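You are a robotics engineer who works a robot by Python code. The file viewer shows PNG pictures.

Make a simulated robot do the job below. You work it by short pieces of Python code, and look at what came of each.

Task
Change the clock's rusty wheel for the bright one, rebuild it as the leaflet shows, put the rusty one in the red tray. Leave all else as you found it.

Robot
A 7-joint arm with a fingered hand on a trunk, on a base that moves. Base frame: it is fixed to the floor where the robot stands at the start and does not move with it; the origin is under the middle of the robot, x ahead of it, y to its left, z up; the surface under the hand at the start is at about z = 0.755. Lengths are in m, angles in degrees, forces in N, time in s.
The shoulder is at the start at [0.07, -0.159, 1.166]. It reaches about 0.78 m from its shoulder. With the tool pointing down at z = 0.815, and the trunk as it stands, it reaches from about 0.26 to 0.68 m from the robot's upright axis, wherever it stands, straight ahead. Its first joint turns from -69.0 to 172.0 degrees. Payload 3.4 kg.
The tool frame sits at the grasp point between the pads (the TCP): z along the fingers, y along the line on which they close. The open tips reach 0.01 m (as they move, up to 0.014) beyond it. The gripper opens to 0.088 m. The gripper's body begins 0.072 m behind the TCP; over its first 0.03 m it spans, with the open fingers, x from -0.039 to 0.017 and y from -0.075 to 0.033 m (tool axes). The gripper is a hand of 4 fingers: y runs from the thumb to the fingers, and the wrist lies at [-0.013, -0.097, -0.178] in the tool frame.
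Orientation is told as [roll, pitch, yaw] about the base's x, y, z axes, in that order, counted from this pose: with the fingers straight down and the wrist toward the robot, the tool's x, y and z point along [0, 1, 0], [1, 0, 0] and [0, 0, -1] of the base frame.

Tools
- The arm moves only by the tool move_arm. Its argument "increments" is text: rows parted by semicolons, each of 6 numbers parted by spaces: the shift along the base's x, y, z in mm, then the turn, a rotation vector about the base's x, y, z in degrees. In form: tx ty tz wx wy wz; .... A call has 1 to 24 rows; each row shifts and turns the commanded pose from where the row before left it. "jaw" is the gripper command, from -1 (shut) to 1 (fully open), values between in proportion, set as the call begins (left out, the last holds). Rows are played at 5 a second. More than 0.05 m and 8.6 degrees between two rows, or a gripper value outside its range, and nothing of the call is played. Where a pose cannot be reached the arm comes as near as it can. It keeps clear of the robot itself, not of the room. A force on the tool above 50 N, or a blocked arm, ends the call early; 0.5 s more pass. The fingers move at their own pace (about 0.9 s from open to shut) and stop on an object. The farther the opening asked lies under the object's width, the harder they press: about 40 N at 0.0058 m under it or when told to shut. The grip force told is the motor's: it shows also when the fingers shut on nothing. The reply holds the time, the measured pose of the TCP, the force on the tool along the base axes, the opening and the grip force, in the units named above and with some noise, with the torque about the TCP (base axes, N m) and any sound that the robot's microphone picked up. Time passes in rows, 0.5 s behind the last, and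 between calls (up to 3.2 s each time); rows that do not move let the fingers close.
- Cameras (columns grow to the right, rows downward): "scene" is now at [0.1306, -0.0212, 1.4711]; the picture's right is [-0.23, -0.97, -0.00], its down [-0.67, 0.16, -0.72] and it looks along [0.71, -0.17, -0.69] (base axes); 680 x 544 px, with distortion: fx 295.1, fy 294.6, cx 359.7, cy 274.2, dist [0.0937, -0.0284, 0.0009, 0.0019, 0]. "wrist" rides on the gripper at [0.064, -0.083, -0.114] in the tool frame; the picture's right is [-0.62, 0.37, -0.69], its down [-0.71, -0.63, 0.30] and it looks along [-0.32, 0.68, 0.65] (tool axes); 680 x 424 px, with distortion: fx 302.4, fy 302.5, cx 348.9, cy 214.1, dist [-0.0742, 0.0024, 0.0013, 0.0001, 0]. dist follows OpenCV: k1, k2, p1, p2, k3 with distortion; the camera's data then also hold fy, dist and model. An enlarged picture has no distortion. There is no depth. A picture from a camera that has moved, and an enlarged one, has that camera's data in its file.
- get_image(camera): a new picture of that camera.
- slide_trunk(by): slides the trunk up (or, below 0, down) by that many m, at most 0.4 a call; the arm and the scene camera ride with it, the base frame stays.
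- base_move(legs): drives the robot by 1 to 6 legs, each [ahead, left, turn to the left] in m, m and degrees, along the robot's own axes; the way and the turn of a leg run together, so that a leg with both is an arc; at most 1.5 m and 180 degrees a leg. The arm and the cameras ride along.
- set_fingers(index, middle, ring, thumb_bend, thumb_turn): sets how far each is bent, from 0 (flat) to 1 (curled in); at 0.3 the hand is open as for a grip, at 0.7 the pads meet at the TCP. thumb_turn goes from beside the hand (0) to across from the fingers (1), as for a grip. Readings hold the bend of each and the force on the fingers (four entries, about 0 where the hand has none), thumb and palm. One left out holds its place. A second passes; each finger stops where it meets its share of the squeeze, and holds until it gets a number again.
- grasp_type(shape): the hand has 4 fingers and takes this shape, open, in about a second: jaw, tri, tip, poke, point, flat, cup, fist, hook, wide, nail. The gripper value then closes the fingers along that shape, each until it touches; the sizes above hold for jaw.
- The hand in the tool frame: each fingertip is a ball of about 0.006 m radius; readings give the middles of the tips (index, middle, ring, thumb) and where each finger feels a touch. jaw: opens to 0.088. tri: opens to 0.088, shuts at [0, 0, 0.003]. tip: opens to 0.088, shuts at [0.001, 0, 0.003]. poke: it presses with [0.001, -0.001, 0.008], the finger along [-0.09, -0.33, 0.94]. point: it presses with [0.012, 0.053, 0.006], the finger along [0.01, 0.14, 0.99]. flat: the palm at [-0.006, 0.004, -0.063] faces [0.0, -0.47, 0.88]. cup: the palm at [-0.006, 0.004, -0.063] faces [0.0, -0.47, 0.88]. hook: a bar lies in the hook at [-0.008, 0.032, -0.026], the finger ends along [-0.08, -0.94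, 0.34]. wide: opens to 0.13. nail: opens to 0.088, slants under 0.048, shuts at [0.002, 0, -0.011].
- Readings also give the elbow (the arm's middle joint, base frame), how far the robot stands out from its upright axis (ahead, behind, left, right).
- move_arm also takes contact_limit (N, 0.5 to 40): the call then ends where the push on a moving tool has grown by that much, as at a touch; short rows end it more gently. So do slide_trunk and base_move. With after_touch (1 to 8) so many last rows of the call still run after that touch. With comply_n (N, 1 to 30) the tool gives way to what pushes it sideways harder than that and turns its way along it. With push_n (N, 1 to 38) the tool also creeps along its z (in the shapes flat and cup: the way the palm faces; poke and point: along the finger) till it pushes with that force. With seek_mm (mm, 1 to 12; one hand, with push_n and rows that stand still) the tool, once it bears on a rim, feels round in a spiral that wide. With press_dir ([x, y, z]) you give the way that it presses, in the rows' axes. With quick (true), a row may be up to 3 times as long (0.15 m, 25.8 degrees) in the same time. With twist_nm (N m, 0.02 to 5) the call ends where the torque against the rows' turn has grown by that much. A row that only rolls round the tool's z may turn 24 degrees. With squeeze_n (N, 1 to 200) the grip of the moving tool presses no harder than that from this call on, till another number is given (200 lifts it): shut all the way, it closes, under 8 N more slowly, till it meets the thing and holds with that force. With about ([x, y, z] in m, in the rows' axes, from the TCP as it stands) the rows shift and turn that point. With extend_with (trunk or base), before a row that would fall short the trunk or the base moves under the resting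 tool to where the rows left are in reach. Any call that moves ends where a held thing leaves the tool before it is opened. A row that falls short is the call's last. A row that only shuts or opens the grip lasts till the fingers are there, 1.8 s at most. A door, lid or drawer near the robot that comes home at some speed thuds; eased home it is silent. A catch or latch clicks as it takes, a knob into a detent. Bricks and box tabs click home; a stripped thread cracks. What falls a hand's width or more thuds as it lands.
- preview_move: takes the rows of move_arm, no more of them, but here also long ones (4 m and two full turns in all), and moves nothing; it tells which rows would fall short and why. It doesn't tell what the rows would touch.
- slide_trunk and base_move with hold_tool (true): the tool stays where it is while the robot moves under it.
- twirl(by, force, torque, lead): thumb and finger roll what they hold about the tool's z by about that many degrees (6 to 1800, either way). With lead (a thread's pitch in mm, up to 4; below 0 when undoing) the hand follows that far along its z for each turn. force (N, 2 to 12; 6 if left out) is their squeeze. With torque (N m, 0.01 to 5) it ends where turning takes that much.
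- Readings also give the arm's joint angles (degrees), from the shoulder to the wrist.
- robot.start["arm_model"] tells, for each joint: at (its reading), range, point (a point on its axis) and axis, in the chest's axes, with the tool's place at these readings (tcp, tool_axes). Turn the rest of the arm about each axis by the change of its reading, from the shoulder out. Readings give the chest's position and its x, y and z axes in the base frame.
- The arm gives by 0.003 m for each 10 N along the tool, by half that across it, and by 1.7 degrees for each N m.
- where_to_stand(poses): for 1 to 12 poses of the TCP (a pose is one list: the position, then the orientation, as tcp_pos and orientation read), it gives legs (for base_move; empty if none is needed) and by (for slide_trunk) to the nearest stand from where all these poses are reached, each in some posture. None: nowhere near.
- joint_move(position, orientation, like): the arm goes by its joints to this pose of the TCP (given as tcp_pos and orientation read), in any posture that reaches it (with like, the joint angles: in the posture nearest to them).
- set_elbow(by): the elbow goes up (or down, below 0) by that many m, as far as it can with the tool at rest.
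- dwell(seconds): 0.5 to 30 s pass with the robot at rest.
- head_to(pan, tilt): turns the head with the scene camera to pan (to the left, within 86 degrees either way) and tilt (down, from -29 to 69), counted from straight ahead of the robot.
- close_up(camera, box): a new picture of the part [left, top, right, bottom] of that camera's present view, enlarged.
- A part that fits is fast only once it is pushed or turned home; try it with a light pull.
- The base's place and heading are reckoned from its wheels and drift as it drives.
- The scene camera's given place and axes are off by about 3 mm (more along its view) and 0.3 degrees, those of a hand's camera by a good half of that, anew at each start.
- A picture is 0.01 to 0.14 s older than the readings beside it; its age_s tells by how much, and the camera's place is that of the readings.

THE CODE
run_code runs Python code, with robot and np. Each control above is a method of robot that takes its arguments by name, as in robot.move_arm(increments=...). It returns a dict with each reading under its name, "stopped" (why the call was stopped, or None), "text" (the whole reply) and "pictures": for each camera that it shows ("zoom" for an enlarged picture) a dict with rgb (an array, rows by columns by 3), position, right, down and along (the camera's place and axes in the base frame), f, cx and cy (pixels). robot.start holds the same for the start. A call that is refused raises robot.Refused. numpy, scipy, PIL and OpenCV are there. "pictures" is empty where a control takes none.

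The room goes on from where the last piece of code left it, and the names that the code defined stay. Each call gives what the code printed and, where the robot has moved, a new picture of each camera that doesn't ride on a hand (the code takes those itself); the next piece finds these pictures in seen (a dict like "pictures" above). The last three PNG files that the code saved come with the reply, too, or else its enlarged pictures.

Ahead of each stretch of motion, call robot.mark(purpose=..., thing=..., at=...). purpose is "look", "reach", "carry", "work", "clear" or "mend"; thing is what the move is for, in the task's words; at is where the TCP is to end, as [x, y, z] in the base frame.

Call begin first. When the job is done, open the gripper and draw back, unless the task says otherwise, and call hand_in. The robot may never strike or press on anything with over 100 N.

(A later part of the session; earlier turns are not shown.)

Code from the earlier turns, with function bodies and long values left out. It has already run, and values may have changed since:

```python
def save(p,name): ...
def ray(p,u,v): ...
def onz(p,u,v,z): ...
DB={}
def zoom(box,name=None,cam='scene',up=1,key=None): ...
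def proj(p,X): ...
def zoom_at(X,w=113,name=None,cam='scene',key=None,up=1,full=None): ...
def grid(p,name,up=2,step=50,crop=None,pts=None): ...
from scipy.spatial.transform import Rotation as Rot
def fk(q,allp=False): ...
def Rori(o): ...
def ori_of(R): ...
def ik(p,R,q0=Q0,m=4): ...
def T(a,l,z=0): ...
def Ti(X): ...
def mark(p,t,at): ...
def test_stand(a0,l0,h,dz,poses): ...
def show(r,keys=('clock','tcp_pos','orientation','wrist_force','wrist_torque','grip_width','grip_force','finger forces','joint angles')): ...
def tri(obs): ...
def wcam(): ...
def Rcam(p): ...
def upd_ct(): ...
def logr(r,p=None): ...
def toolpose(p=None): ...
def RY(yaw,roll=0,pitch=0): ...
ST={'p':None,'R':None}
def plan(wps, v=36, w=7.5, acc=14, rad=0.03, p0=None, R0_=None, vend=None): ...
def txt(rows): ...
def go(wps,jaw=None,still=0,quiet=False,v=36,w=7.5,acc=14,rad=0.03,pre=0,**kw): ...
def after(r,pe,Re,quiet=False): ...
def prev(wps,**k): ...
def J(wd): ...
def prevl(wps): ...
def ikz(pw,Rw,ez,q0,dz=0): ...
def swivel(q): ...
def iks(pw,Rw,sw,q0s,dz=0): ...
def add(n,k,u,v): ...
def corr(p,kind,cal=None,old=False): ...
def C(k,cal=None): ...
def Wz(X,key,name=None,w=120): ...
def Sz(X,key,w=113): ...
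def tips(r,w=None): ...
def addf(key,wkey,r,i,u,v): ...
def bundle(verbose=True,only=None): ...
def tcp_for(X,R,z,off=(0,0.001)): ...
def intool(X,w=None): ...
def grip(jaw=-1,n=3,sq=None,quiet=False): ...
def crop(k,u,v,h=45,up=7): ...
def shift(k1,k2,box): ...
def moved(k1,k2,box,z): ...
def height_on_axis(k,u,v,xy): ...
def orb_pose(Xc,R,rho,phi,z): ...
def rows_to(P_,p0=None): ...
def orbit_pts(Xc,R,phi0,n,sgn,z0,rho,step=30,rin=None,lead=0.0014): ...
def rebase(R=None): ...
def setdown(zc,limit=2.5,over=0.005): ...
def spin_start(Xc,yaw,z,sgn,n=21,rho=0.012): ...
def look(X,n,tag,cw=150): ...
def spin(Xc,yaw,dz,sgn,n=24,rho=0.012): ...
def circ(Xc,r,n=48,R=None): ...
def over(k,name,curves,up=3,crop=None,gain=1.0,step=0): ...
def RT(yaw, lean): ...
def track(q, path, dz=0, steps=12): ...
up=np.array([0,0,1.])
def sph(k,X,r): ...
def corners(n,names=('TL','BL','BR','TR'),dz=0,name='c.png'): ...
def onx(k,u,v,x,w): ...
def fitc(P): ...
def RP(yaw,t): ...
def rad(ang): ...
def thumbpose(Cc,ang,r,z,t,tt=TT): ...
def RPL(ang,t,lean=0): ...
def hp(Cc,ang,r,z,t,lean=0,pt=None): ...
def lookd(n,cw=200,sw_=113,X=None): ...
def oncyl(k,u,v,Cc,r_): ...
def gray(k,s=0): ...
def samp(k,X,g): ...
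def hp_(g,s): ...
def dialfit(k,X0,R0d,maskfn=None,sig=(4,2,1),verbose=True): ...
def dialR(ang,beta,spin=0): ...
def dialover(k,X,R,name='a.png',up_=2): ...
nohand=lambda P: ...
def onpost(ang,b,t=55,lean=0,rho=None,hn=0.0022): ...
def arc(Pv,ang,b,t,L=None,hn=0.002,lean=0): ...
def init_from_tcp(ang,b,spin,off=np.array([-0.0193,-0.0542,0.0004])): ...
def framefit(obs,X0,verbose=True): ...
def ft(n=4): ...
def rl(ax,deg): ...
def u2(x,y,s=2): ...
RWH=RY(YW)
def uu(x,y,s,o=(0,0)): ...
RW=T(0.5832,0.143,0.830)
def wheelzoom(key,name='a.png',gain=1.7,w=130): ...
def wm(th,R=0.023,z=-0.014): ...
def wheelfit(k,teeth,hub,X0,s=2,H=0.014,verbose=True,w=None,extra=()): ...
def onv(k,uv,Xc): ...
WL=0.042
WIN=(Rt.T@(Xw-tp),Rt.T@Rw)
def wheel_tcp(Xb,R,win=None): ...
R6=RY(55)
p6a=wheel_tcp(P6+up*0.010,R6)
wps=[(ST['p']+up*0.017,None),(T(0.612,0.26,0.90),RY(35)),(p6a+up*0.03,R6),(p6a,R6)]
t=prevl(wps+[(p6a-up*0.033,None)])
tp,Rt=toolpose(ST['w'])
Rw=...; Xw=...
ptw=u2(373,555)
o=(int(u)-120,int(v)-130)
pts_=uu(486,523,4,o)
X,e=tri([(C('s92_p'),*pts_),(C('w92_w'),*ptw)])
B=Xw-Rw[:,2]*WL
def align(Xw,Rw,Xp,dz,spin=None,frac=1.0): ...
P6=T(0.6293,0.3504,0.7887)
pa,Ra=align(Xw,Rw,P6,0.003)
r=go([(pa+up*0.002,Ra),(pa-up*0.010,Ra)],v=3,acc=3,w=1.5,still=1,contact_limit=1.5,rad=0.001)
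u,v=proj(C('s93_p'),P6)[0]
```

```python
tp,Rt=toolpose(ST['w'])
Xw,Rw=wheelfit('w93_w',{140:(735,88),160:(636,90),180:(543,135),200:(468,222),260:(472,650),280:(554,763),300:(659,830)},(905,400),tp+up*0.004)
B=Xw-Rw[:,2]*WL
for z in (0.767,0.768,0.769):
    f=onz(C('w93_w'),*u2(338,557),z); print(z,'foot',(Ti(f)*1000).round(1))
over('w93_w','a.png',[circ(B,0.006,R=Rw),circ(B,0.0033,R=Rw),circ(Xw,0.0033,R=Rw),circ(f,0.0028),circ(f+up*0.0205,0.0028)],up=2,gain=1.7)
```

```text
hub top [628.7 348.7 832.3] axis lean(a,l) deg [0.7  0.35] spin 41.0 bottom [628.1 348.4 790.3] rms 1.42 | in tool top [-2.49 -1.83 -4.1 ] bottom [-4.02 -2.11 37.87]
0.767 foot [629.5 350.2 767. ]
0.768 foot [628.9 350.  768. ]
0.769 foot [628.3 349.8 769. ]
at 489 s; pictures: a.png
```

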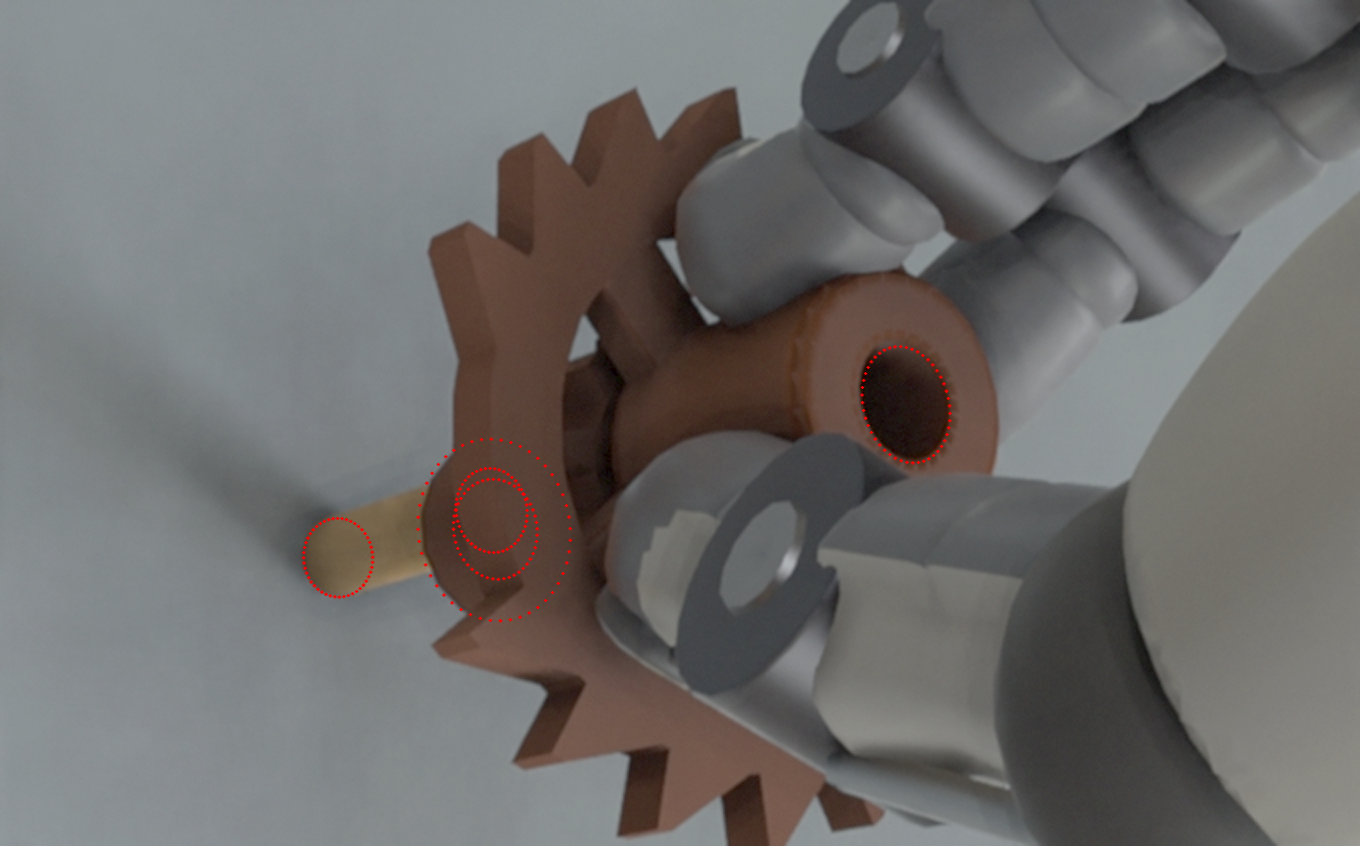

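```python
p=ST['p']+T(0.0003,0.0014,0.0003)
r=go([(p,None),(p-up*0.024,None)],v=3.2,acc=1.6,still=1,contact_limit=2.0,rad=0.0005); print(r['fingertips'],r.get('touch'))
wheelzoom('w94_w'); DB['w94']=ST['w']
```

```text
table pose [628.4 352.7 827.5] err [ 0.6 -0.4 22.9] rot err [-0.07  0.12  0.01]
clock: 489.9 | wrist_force: [-0.2, 0.6, -1.1] | wrist_torque: [-0.01, -0.02, -0.04] | grip_width: 0.0077 | grip_force: 4.2 | finger forces: [1.7, 3.3, 0.0, 0.0, 4.0, 0.0] | joint angles: [76.9, -17.9, 70.4, 41.2, -89.2, -33.8, 7.9] | stopped: stopped in row 4: the force on the tool changed by as much as was asked; the commanded pose now lies on the row's line, as far along as the tool got
   > touch: [[0.0037, 0.0026, 0.0028], [-0.0052, 0.0053, 0.0029], -, [-0.0016, -0.0084, 0.0021]]
   > joints allow a turn about the tool's z of: [0.0, 0.0]
   > stopped in row 4: the force on the tool changed by as much as was asked; the commanded pose now lies on the row's line, as far along as the tool got
[[0.0072, 0.0048, 0.003], [-0.0061, 0.0089, 0.0019], [-0.0207, -0.0055, -0.0525], [-0.0003, -0.0133, 0.0014]] [[0.0037, 0.0026, 0.0028], [-0.0052, 0.0053, 0.0029], None, [-0.0016, -0.0084, 0.0021]]
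at 490 s; pictures: scene, a.png
```

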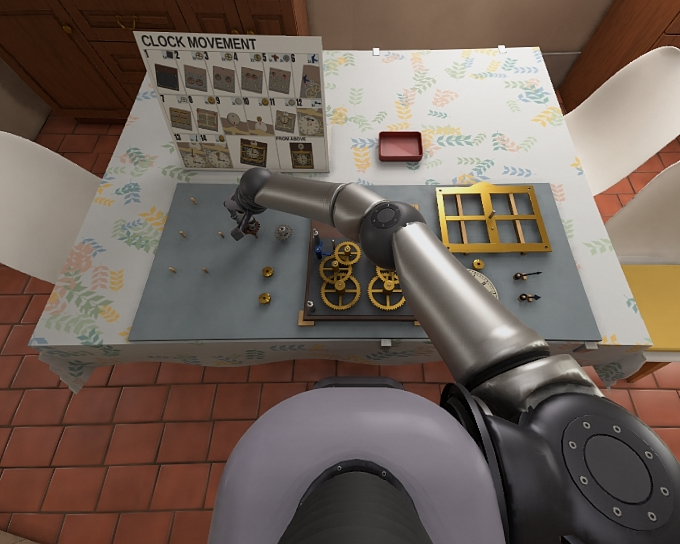

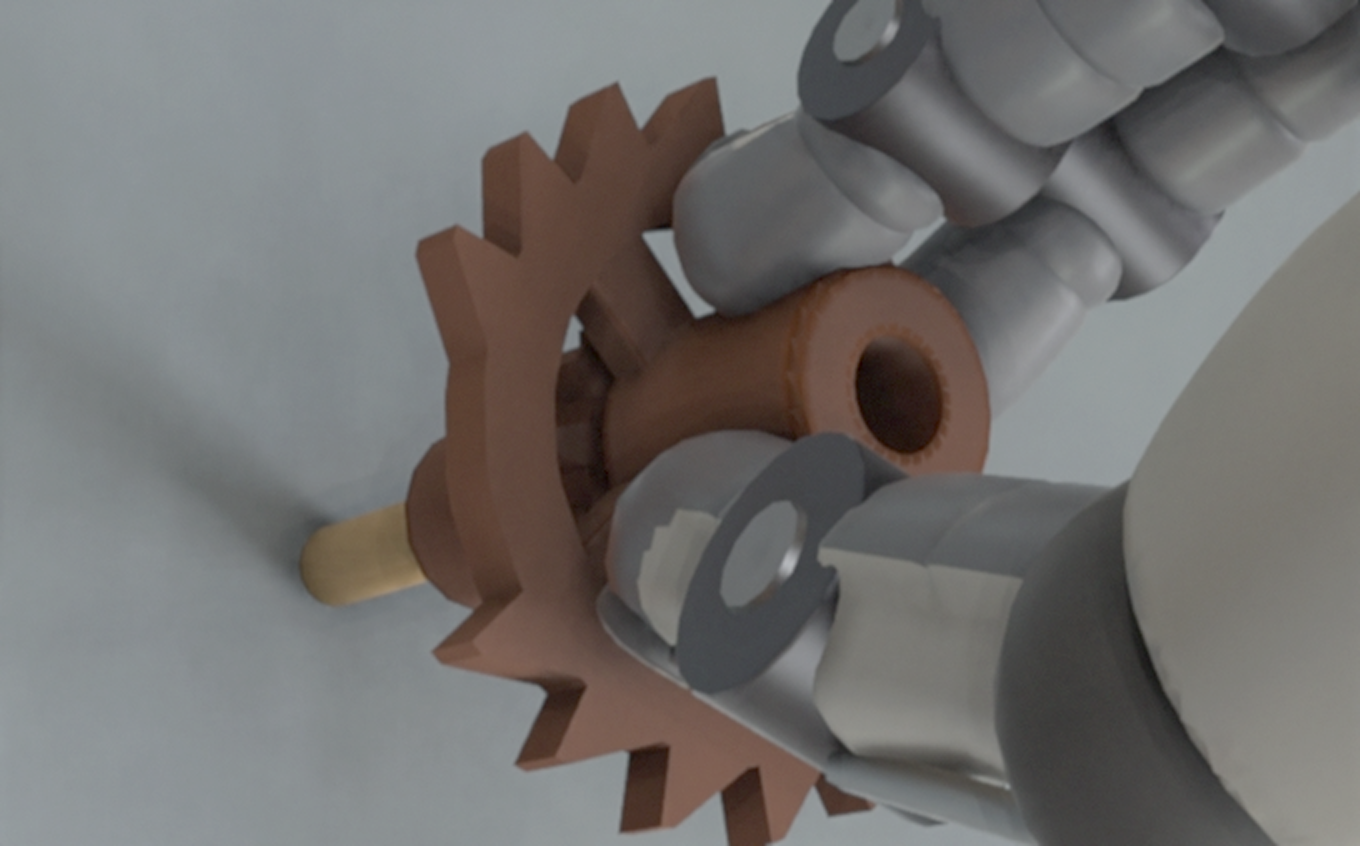

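```python
r=go([(ST['p']-up*0.023,None)],v=3.5,acc=2,still=1,contact_limit=3.0); print(r['fingertips'],r.get('touch'))
wheelzoom('w95_w'); DB['w95']=ST['w']
```

```text
table pose [628.3 353.9 806.1] err [-0.1  1.2  1.6] rot err [ 0.06 -0.06 -0.14]
clock: 492.8 | wrist_force: [-0.6, -0.7, -0.1] | wrist_torque: [-0.02, 0.0, 0.02] | grip_width: 0.0056 | grip_force: 3.7 | finger forces: [1.9, 3.3, 0.1, 0.0, 4.5, 0.1] | joint angles: [73.1, -20.4, 70.3, 34.8, -87.4, -32.6, 2.8] | stopped: stopped in row 10: the force on the tool changed by as much as was asked; the commanded pose now lies on the row's line, as far along as the tool got
   > touch: [[0.0047, 0.0021, 0.0029], [-0.0062, 0.0046, 0.003], -, [-0.0006, -0.0077, 0.0028]]
   > joints allow a turn about the tool's z of: [0.0, 0.0]
   > stopped in row 10: the force on the tool changed by as much as was asked; the commanded pose now lies on the row's line, as far along as the tool got
[[0.0077, 0.006, 0.0026], [-0.0061, 0.0089, 0.0019], [-0.0207, -0.0055, -0.0525], [-0.0002, -0.0126, 0.0031]] [[0.0047, 0.0021, 0.0029], [-0.0062, 0.0046, 0.003], None, [-0.0006, -0.0077, 0.0028]]
at 493 s; pictures: scene, a.png
```

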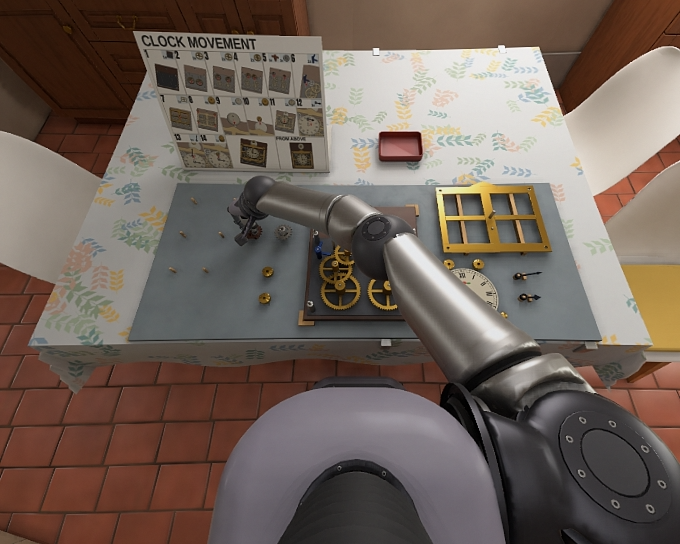

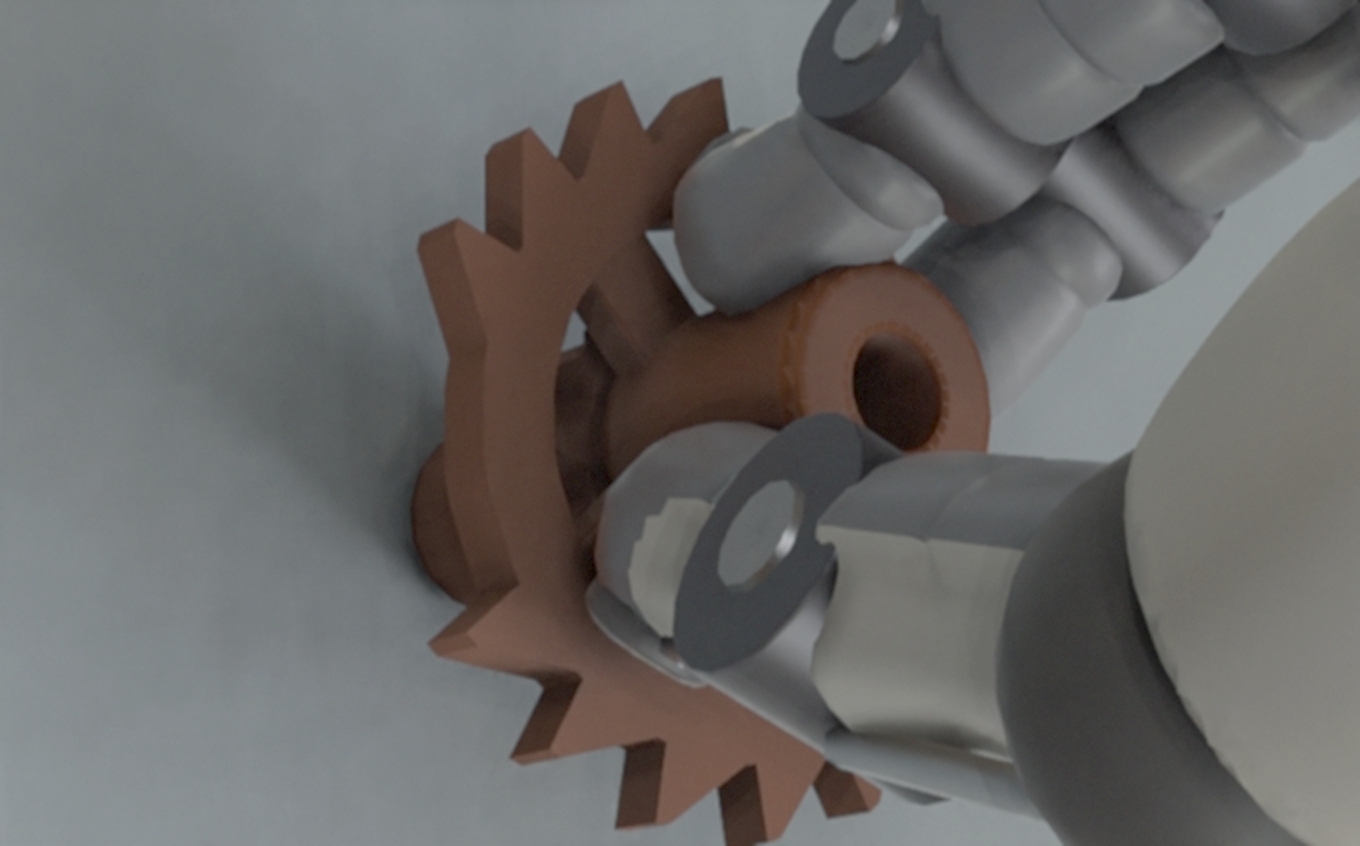

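```python
RUSTY_REL=dict(p=ST['p'].copy(),R=ST['R'].copy())
mark('clear','rusty wheel',ST['p']+up*0.028)
BW=T(0.6285,0.275,0.810)
pb=tcp_for(BW,RWH,0.828,off=(-0.0015,-0.001))-T(-0.0005,0.0015,0)
wps=[(ST['p']+up*0.03,None),(pb+up*0.012+T(0,0.015,0),RY(20)),(pb,RWH)]
print(prevl(wps+[(pb-up*0.022,None)]))
r=grip(J(0.032),3,quiet=True); print(r['fingertips'])
mark('reach','bright wheel',pb-up*0.022)
r=go(wps,v=24,acc=10,still=1,rad=0.015); print(r['fingertips'])
DB['w96']=ST['w']; Wz(BW-up*0.008,'w96_w',w=150); p=dict(DB['w96_w']); grid(p,'a.png',up=2,step=0,pts=proj(C('w96_w'),np.vstack([tips(r),BW])))
```

```text
every row is in reach
[[0.008, 0.0216, 0.0039], [-0.0077, 0.0216, 0.0035], [-0.0217, -0.0061, -0.0467], [-0.0004, -0.0237, 0.0031]]
table pose [630.1 275.  826.2] err [ 0.5 -0.2 -1.8] rot err [ 0.01 -0.    0.22]
clock: 496.8 | wrist_force: [0.2, -1.1, 0.5] | wrist_torque: [-0.04, 0.02, 0.05] | grip_width: 0.0311 | grip_force: 0.0 | finger forces: [0.0, 0.1, 0.0, 0.1, 0.0, 0.0] | joint angles: [91.4, -11.5, 54.0, 69.4, -119.9, -46.8, 89.8] | stopped: None
   > joints allow a turn about the tool's z of: [40.0, -30.0]
[[0.008, 0.0216, 0.0039], [-0.0077, 0.0216, 0.0035], [-0.0217, -0.0061, -0.0467], [-0.0004, -0.0237, 0.0031]]
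at 497 s; pictures: scene, a.png
```

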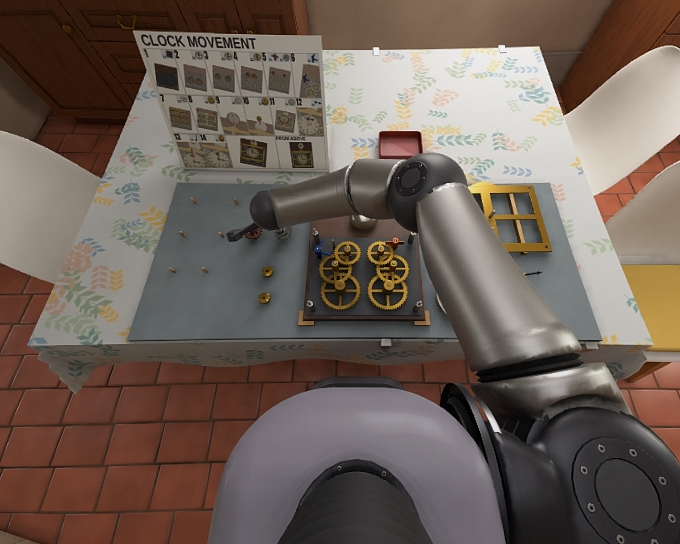

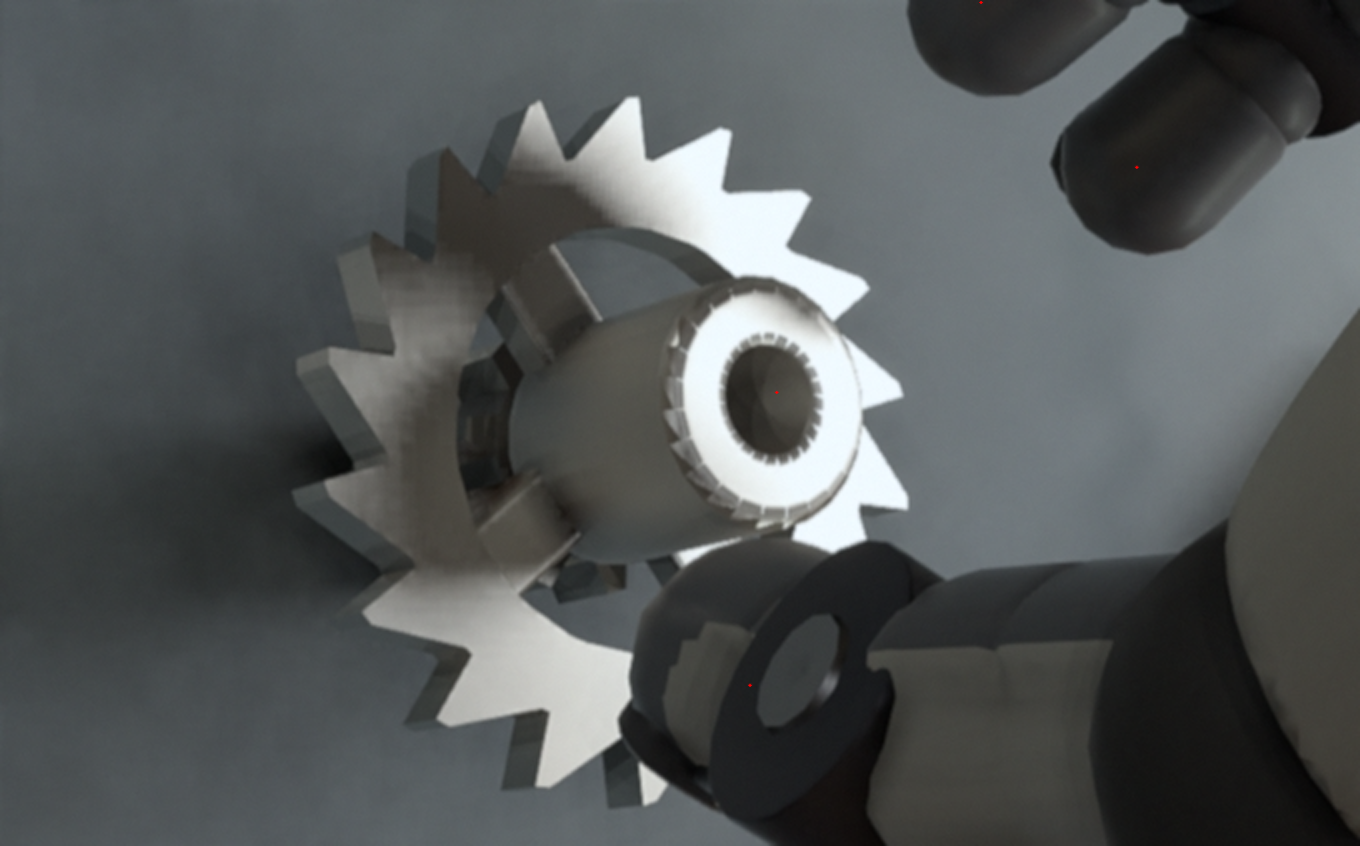

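```python
Xb,Rb=wheelfit('w96_w',{180:(447,149),160:(539,101),140:(637,97),120:(729,130),100:(809,195),80:(868,285),60:(902,393),40:(908,505),200:(373,233),220:(329,349),240:(325,481),260:(363,614),280:(439,722),300:(539,787),320:(646,804)},(771,398),BW)
print((Ti(onz(C('w96_w'),*u2(771,398),0.8098))*1000).round(1))
```

```text
hub top [629.3 274.3 808.1] axis lean(a,l) deg [-0.04  0.27] spin 1.8 bottom [629.3 274.1 766.1] rms 0.44 | in tool top [-0.44 -0.96 18.06] bottom [-0.64 -0.98 60.06]
[628.1 274.9 809.8]
at 497 s; pictures: none, as the robot has not moved
```

```python
p=ST['p']+RWH[:,0]*0.0012+T(-0.0003,0,0)
r=go([(p-up*0.008,None),(p-up*0.0205,None)],v=5,acc=4,still=0,contact_limit=3,rad=0.004); print(r.get('touch'))
if r['stopped'] is None:
    r=grip(-1,5,4)
    wheelzoom('w97_w',gain=1.0); DB['w97']=ST['w']
```

```text
table pose [628.8 276.5 806.1] err [-0.2  0.1 -1.4] rot err [0.12 0.05 0.33]
clock: 498.4 | wrist_force: [0.5, 0.1, 0.4] | wrist_torque: [-0.03, 0.0, 0.02] | grip_width: 0.0311 | grip_force: 0.2 | finger forces: [0.1, 0.1, 0.0, 0.0, 0.0, 0.0] | joint angles: [87.6, -12.1, 53.7, 66.3, -122.5, -46.1, 89.7] | stopped: None
   > joints allow a turn about the tool's z of: [30.0, -30.0]
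None
table pose [628.9 276.5 806. ] err [-0.1  0.1 -1.5] rot err [0.14 0.03 0.3 ]
clock: 500.5 | wrist_force: [-0.8, 0.7, 0.0] | wrist_torque: [0.0, -0.01, -0.05] | grip_width: 0.0053 | grip_force: 4.2 | finger forces: [2.8, 2.1, 0.0, 0.0, 4.3, 0.1] | joint angles: [87.6, -12.1, 53.7, 66.3, -122.5, -46.1, 89.7] | stopped: None
   > mean force: [0.04, 0.22, -0.06]
   > touch: [[0.0056, 0.0038, 0.0042], [-0.0073, 0.006, 0.0035], -, [-0.0015, -0.0071, 0.0025]]
   > joints allow a turn about the tool's z of: [30.0, -30.0]
   tips [[0.0077, 0.0069, 0.0042], [-0.0086, 0.0094, 0.0028], [-0.0212, -0.0049, -0.0515], [-0.0004, -0.0112, 0.0023]]
at 501 s; pictures: scene, a.png
```

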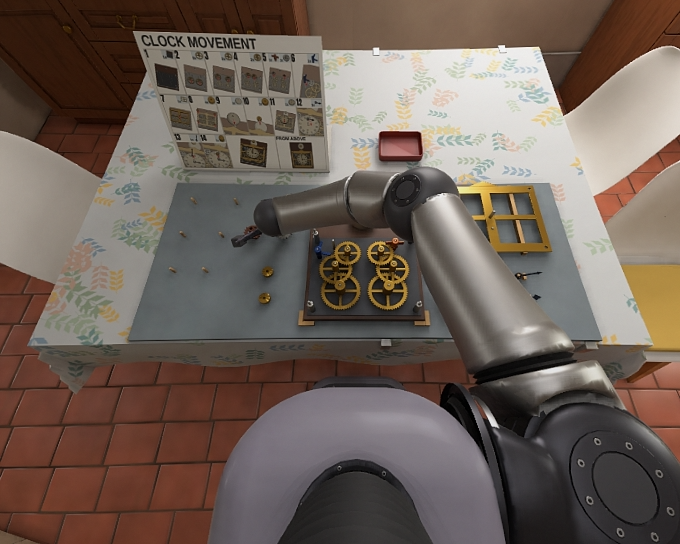

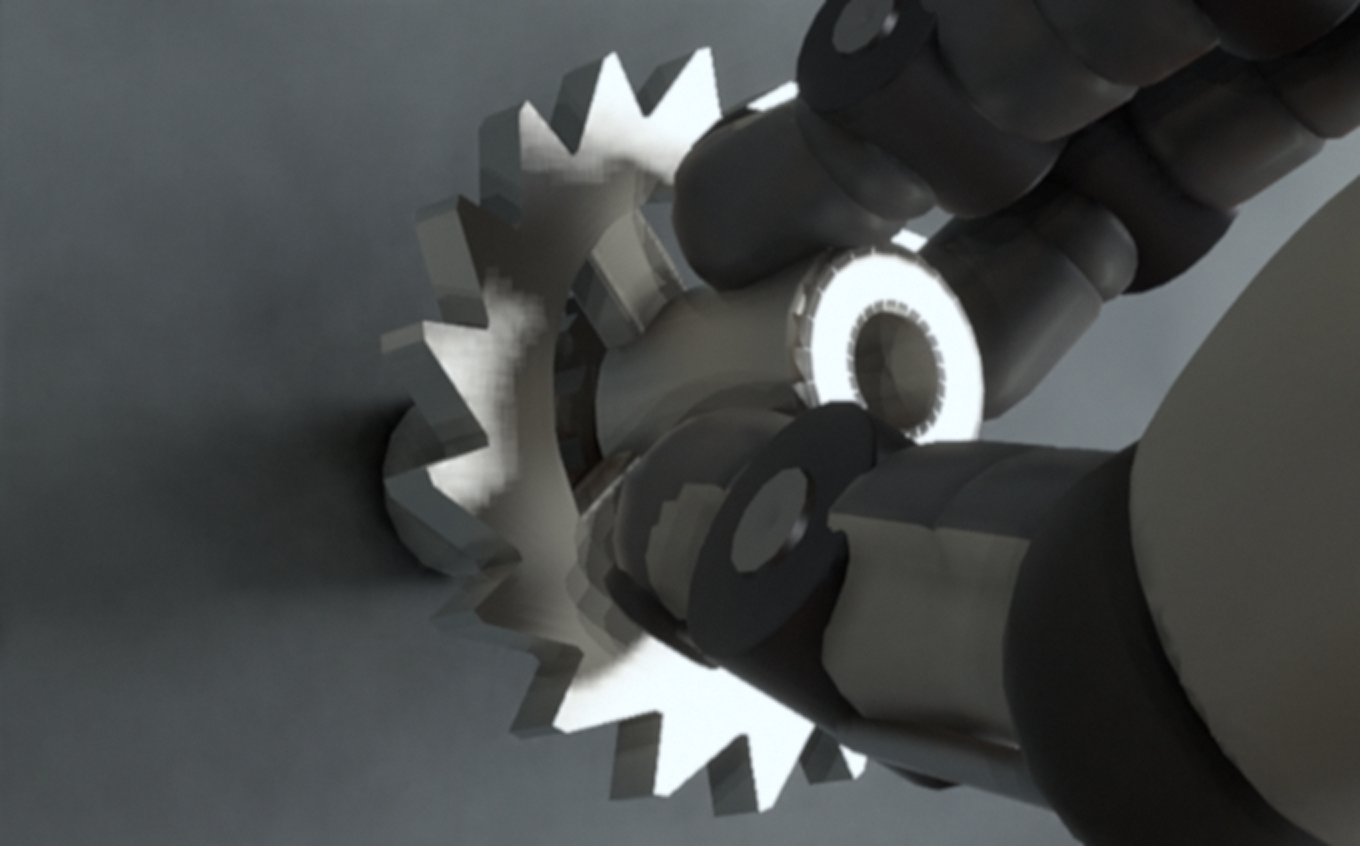

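```python
mark('carry','bright wheel',T(0.583,0.1445,0.8265))
r=go([(ST['p']+up*0.027,None)],v=5,acc=3,contact_limit=3,quiet=True); print(r['stopped'],r['wrist_force'],r['finger forces'])
if r['stopped'] is None:
    pc=T(0.583,0.1437,0.879)
    wps=[(T(0.622,0.262,0.897),None),(pc+up*0.02+T(0.001,0.004,0),None),(pc,None)]
    r=go(wps,v=24,acc=10,still=1,rad=0.014); print(r['fingertips'],r.get('touch'))
    wheelzoom('w98_w',gain=1.3); DB['w98']=ST['w']; Sz(RW+up*0.01,'s98_p'); u,v=proj(C('s98_p'),RW)[0]; o=(int(u)-120,int(v)-110); grid(DB['s98_p'],'b.png',up=4,step=20,crop=(o[0],o[1],o[0]+240,o[1]+200))
```

```text
None [-0.4, -1.0, 0.1] [2.6, 2.2, 0.0, 0.0, 4.1, 0.0]
table pose [583.7 143.5 877.5] err [ 0.7 -0.2 -1.5] rot err [-0.01 -0.06  0.29]
clock: 505.1 | wrist_force: [0.4, -1.7, -1.6] | wrist_torque: [0.01, -0.01, 0.02] | grip_width: 0.0041 | grip_force: 3.8 | finger forces: [2.5, 2.2, 0.0, 0.0, 3.8, 0.0] | joint angles: [105.7, 15.8, 52.1, 109.1, -132.0, -51.1, 100.9] | stopped: None
   > touch: [[0.0052, 0.0041, 0.0033], [-0.0064, 0.0061, 0.0024], -, [-0.0003, -0.0068, 0.0028]]
   > joints allow a turn about the tool's z of: [120.0, -160.0]
[[0.0077, 0.0069, 0.0042], [-0.0071, 0.0095, 0.0032], [-0.0205, -0.005, -0.0529], [0.0013, -0.012, 0.0029]] [[0.0052, 0.0041, 0.0033], [-0.0064, 0.0061, 0.0024], None, [-0.0003, -0.0068, 0.0028]]
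at 505 s; pictures: scene, a.png, b.png
```

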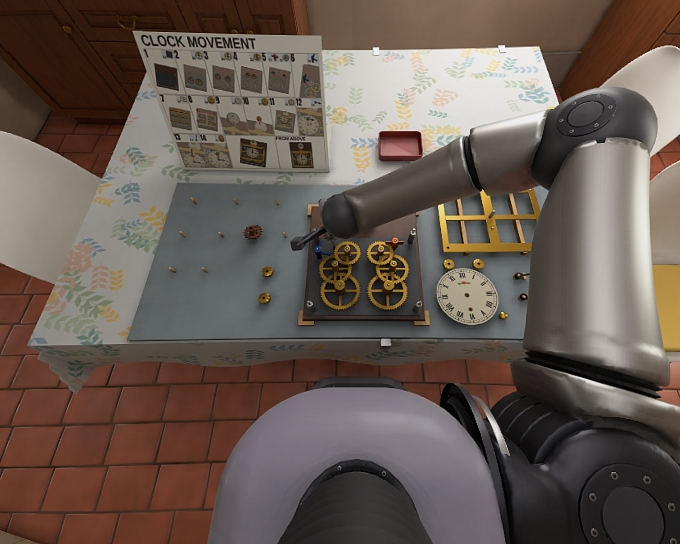

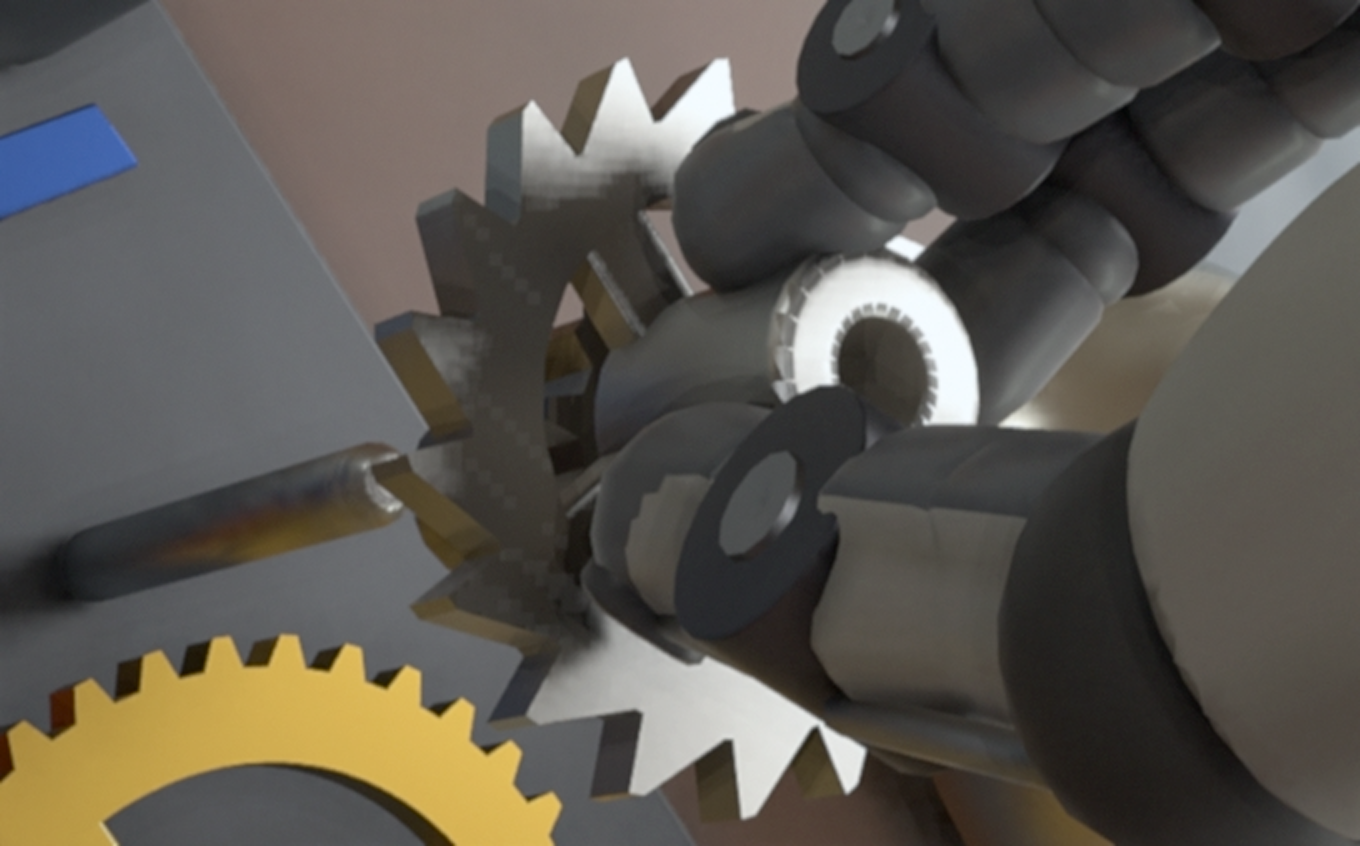

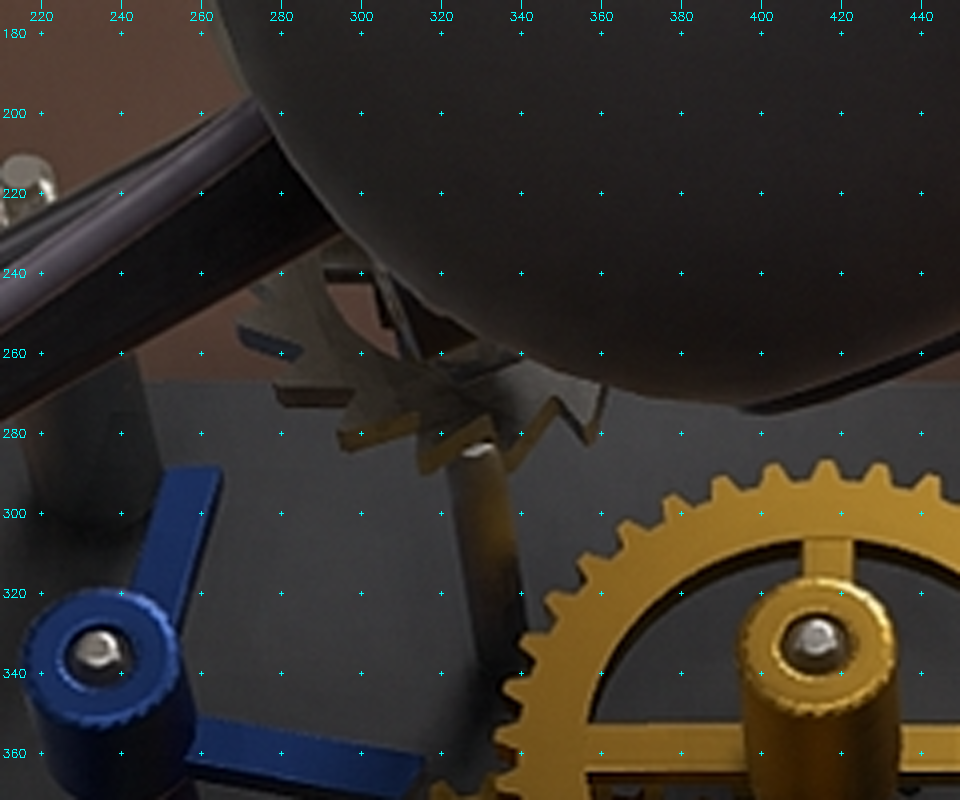

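```python
tp,Rt=toolpose(ST['w'])
Xw,Rw=wheelfit('w98_w',{140:(727,59),160:(627,59),180:(533,101),200:(457,189),220:(412,313),240:(410,458),260:(450,599),280:(531,720),300:(636,794),320:(748,817),340:(849,792)},(882,373),tp+up*0.003)
B=Xw-Rw[:,2]*WL
for z in (0.831,0.832,0.833):
    a=onz(C('w98_w'),*u2(388,480),z); print(z,(Ti(a)*1000).round(1),'foot',(Ti(onv('w98_w',u2(94,564),a))*1000).round(1))
PINW=onz(C('w98_w'),*u2(388,480),0.8315)
over('w98_w','a.png',[circ(B,0.006,R=Rw),circ(B,0.0033,R=Rw),circ(Xw,0.0033,R=Rw),circ(PINW-up*0.002,0.0028),circ(PINW-up*0.043,0.0028)],up=2,gain=1.7)
over('s98_p','b.png',[circ(B,0.006,R=Rw),Xw+np.array([wm(t) for t in range(0,360,20)])@Rw.T,circ(PINW,0.0015)],up=4,gain=1.7,crop=(o[0],o[1],o[0]+240,o[1]+200))
```

```text
hub top [583.7 142.1 880.1] axis lean(a,l) deg [-0.94  1.56] spin 0.3 bottom [584.4 141.  838.1] rms 0.63 | in tool top [-1.31 -0.26 -2.57] bottom [-2.58  0.06 39.41]
0.831 [583.2 144.2 831. ] foot [583.1 144.1 788.6]
0.832 [582.6 144.5 832. ] foot [582.5 144.3 789.9]
0.833 [582.  144.7 833. ] foot [581.9 144.6 791.1]
at 505 s; pictures: a.png, b.png
```

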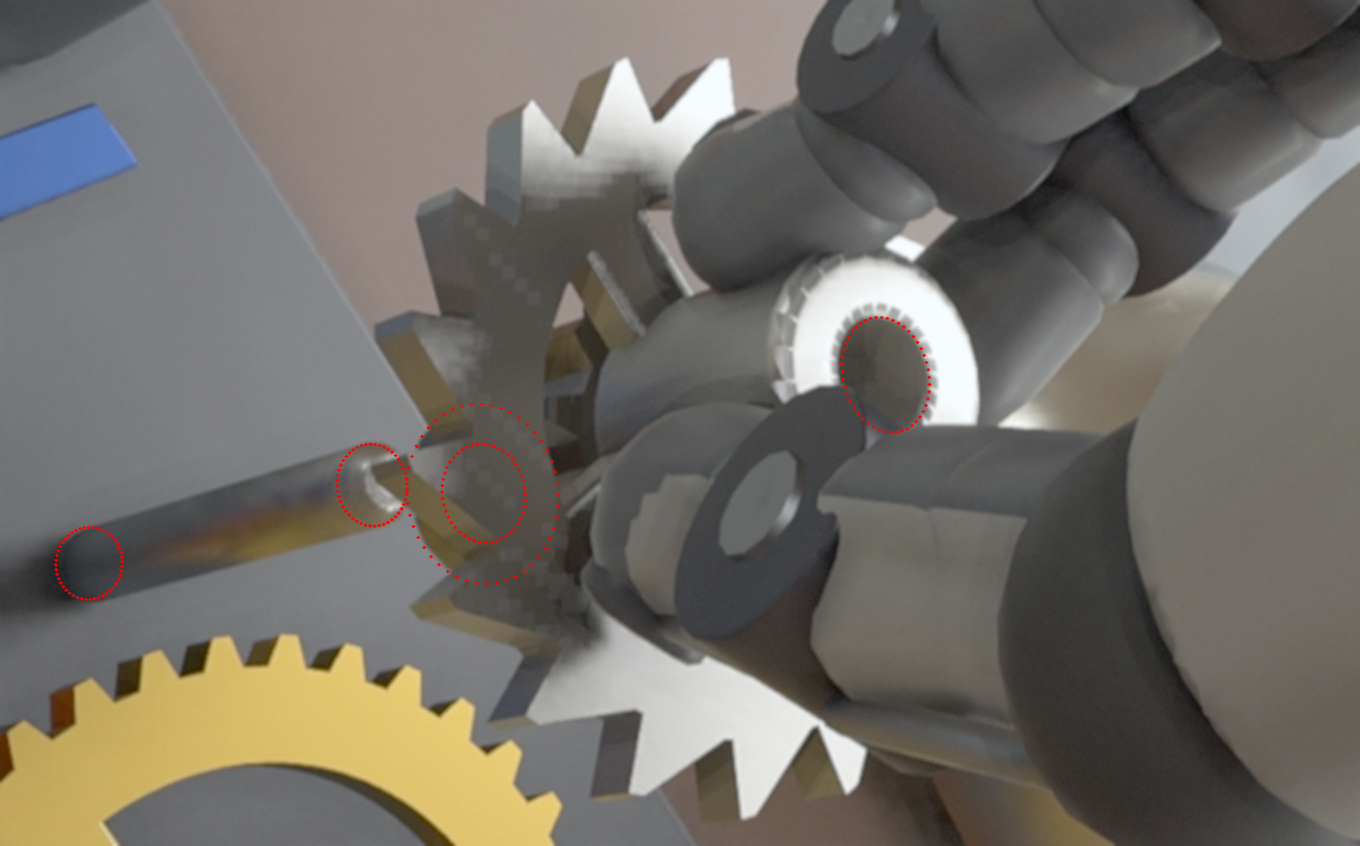

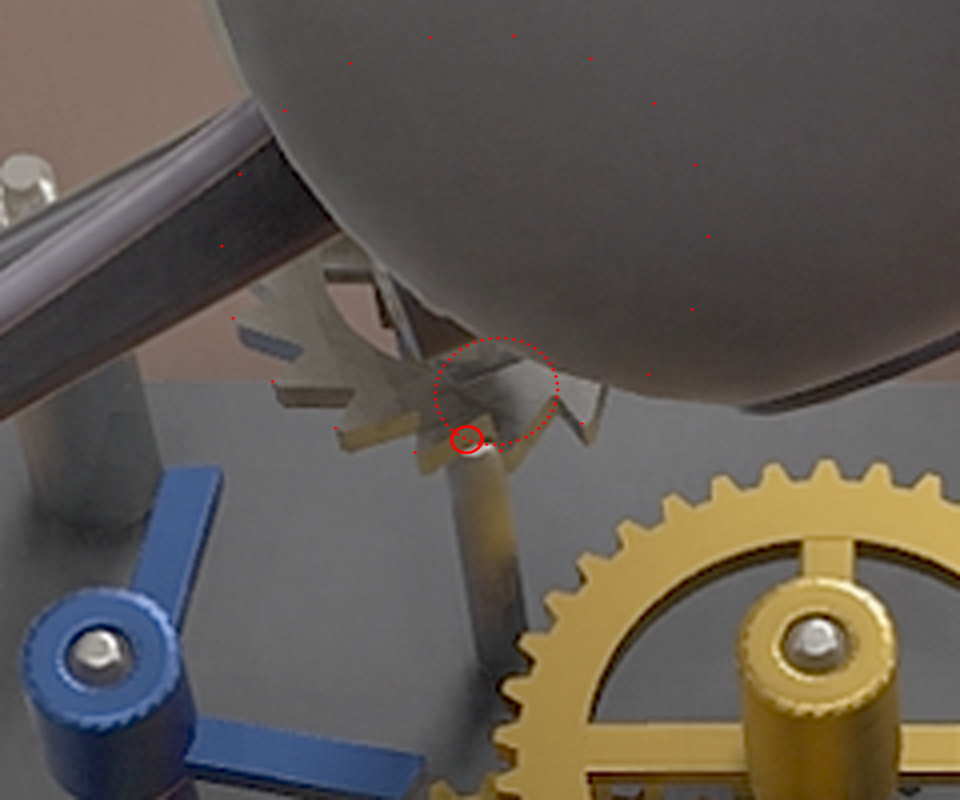

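```python
pa,Ra=align(Xw,Rw,PINW,0.0028,spin=1.3)
r=go([(pa,Ra)],v=2.5,acc=2.5,w=1.0,still=1,contact_limit=2); print(r['fingertips'],r.get('touch'))
wheelzoom('w99_w',gain=1.3); DB['w99']=ST['w']
```

```text
table pose [582.7 145.2 874.2] err [ 0.7 -0.8 -1.1] rot err [-0.31  0.23  0.05]
clock: 506.3 | wrist_force: [0.9, -0.7, -0.2] | wrist_torque: [0.0, 0.04, 0.0] | grip_width: 0.0042 | grip_force: 4.0 | finger forces: [2.5, 2.4, 0.1, 0.2, 4.2, 0.0] | joint angles: [105.1, 16.4, 51.9, 108.6, -131.9, -48.9, 99.9] | stopped: None
   > touch: [[0.0049, 0.004, 0.0044], [-0.0049, 0.006, 0.0034], -, [-0.0011, -0.0069, 0.0029]]
   > joints allow a turn about the tool's z of: [130.0, -160.0]
[[0.0077, 0.0069, 0.0042], [-0.0071, 0.0095, 0.0032], [-0.0205, -0.005, -0.0529], [0.0006, -0.01, 0.0034]] [[0.0049, 0.004, 0.0044], [-0.0049, 0.006, 0.0034], None, [-0.0011, -0.0069, 0.0029]]
at 506 s; pictures: scene, a.png
```

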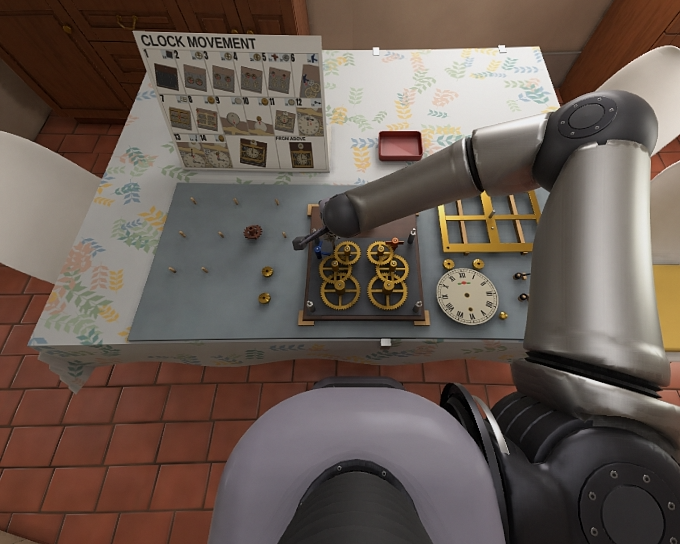

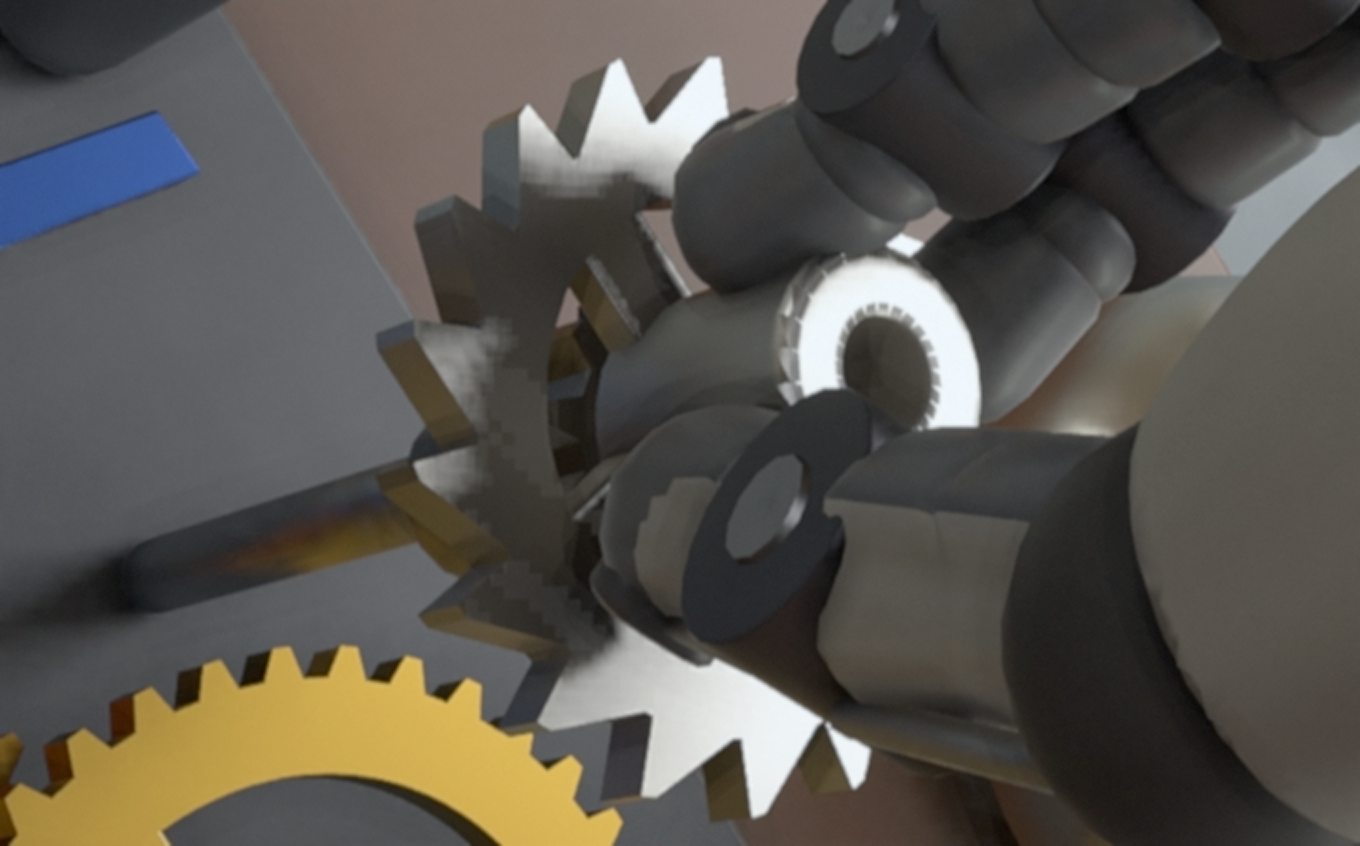

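```python
tp,Rt=toolpose(ST['w'])
Xw,Rw=wheelfit('w99_w',{140:(717,57),160:(620,60),180:(528,105),200:(454,196),220:(412,321),240:(413,464),260:(459,606),280:(540,725),300:(648,797),320:(758,815),340:(857,788)},(887,373),tp+up*0.003)
B=Xw-Rw[:,2]*WL
f=onz(C('w99_w'),*u2(157,573),0.7892); print('foot',(Ti(f)*1000).round(1))
over('w99_w','a.png',[circ(B,0.006,R=Rw),circ(B,0.0033,R=Rw),circ(Xw,0.0033,R=Rw),circ(f,0.0028),circ(f+up*0.03,0.0028),circ(f+up*0.0405,0.0028),circ(np.r_[f[:2],B[2]],0.0004)],up=2,gain=1.7)
```

```text
hub top [583.1 143.8 876.9] axis lean(a,l) deg [1.14 0.25] spin 2.7 bottom [582.2 143.6 834.9] rms 0.63 | in tool top [-1.31 -0.1  -2.71] bottom [-2.33 -0.4  39.27]
foot [582.4 144.6 789.2]
at 506 s; pictures: a.png
```

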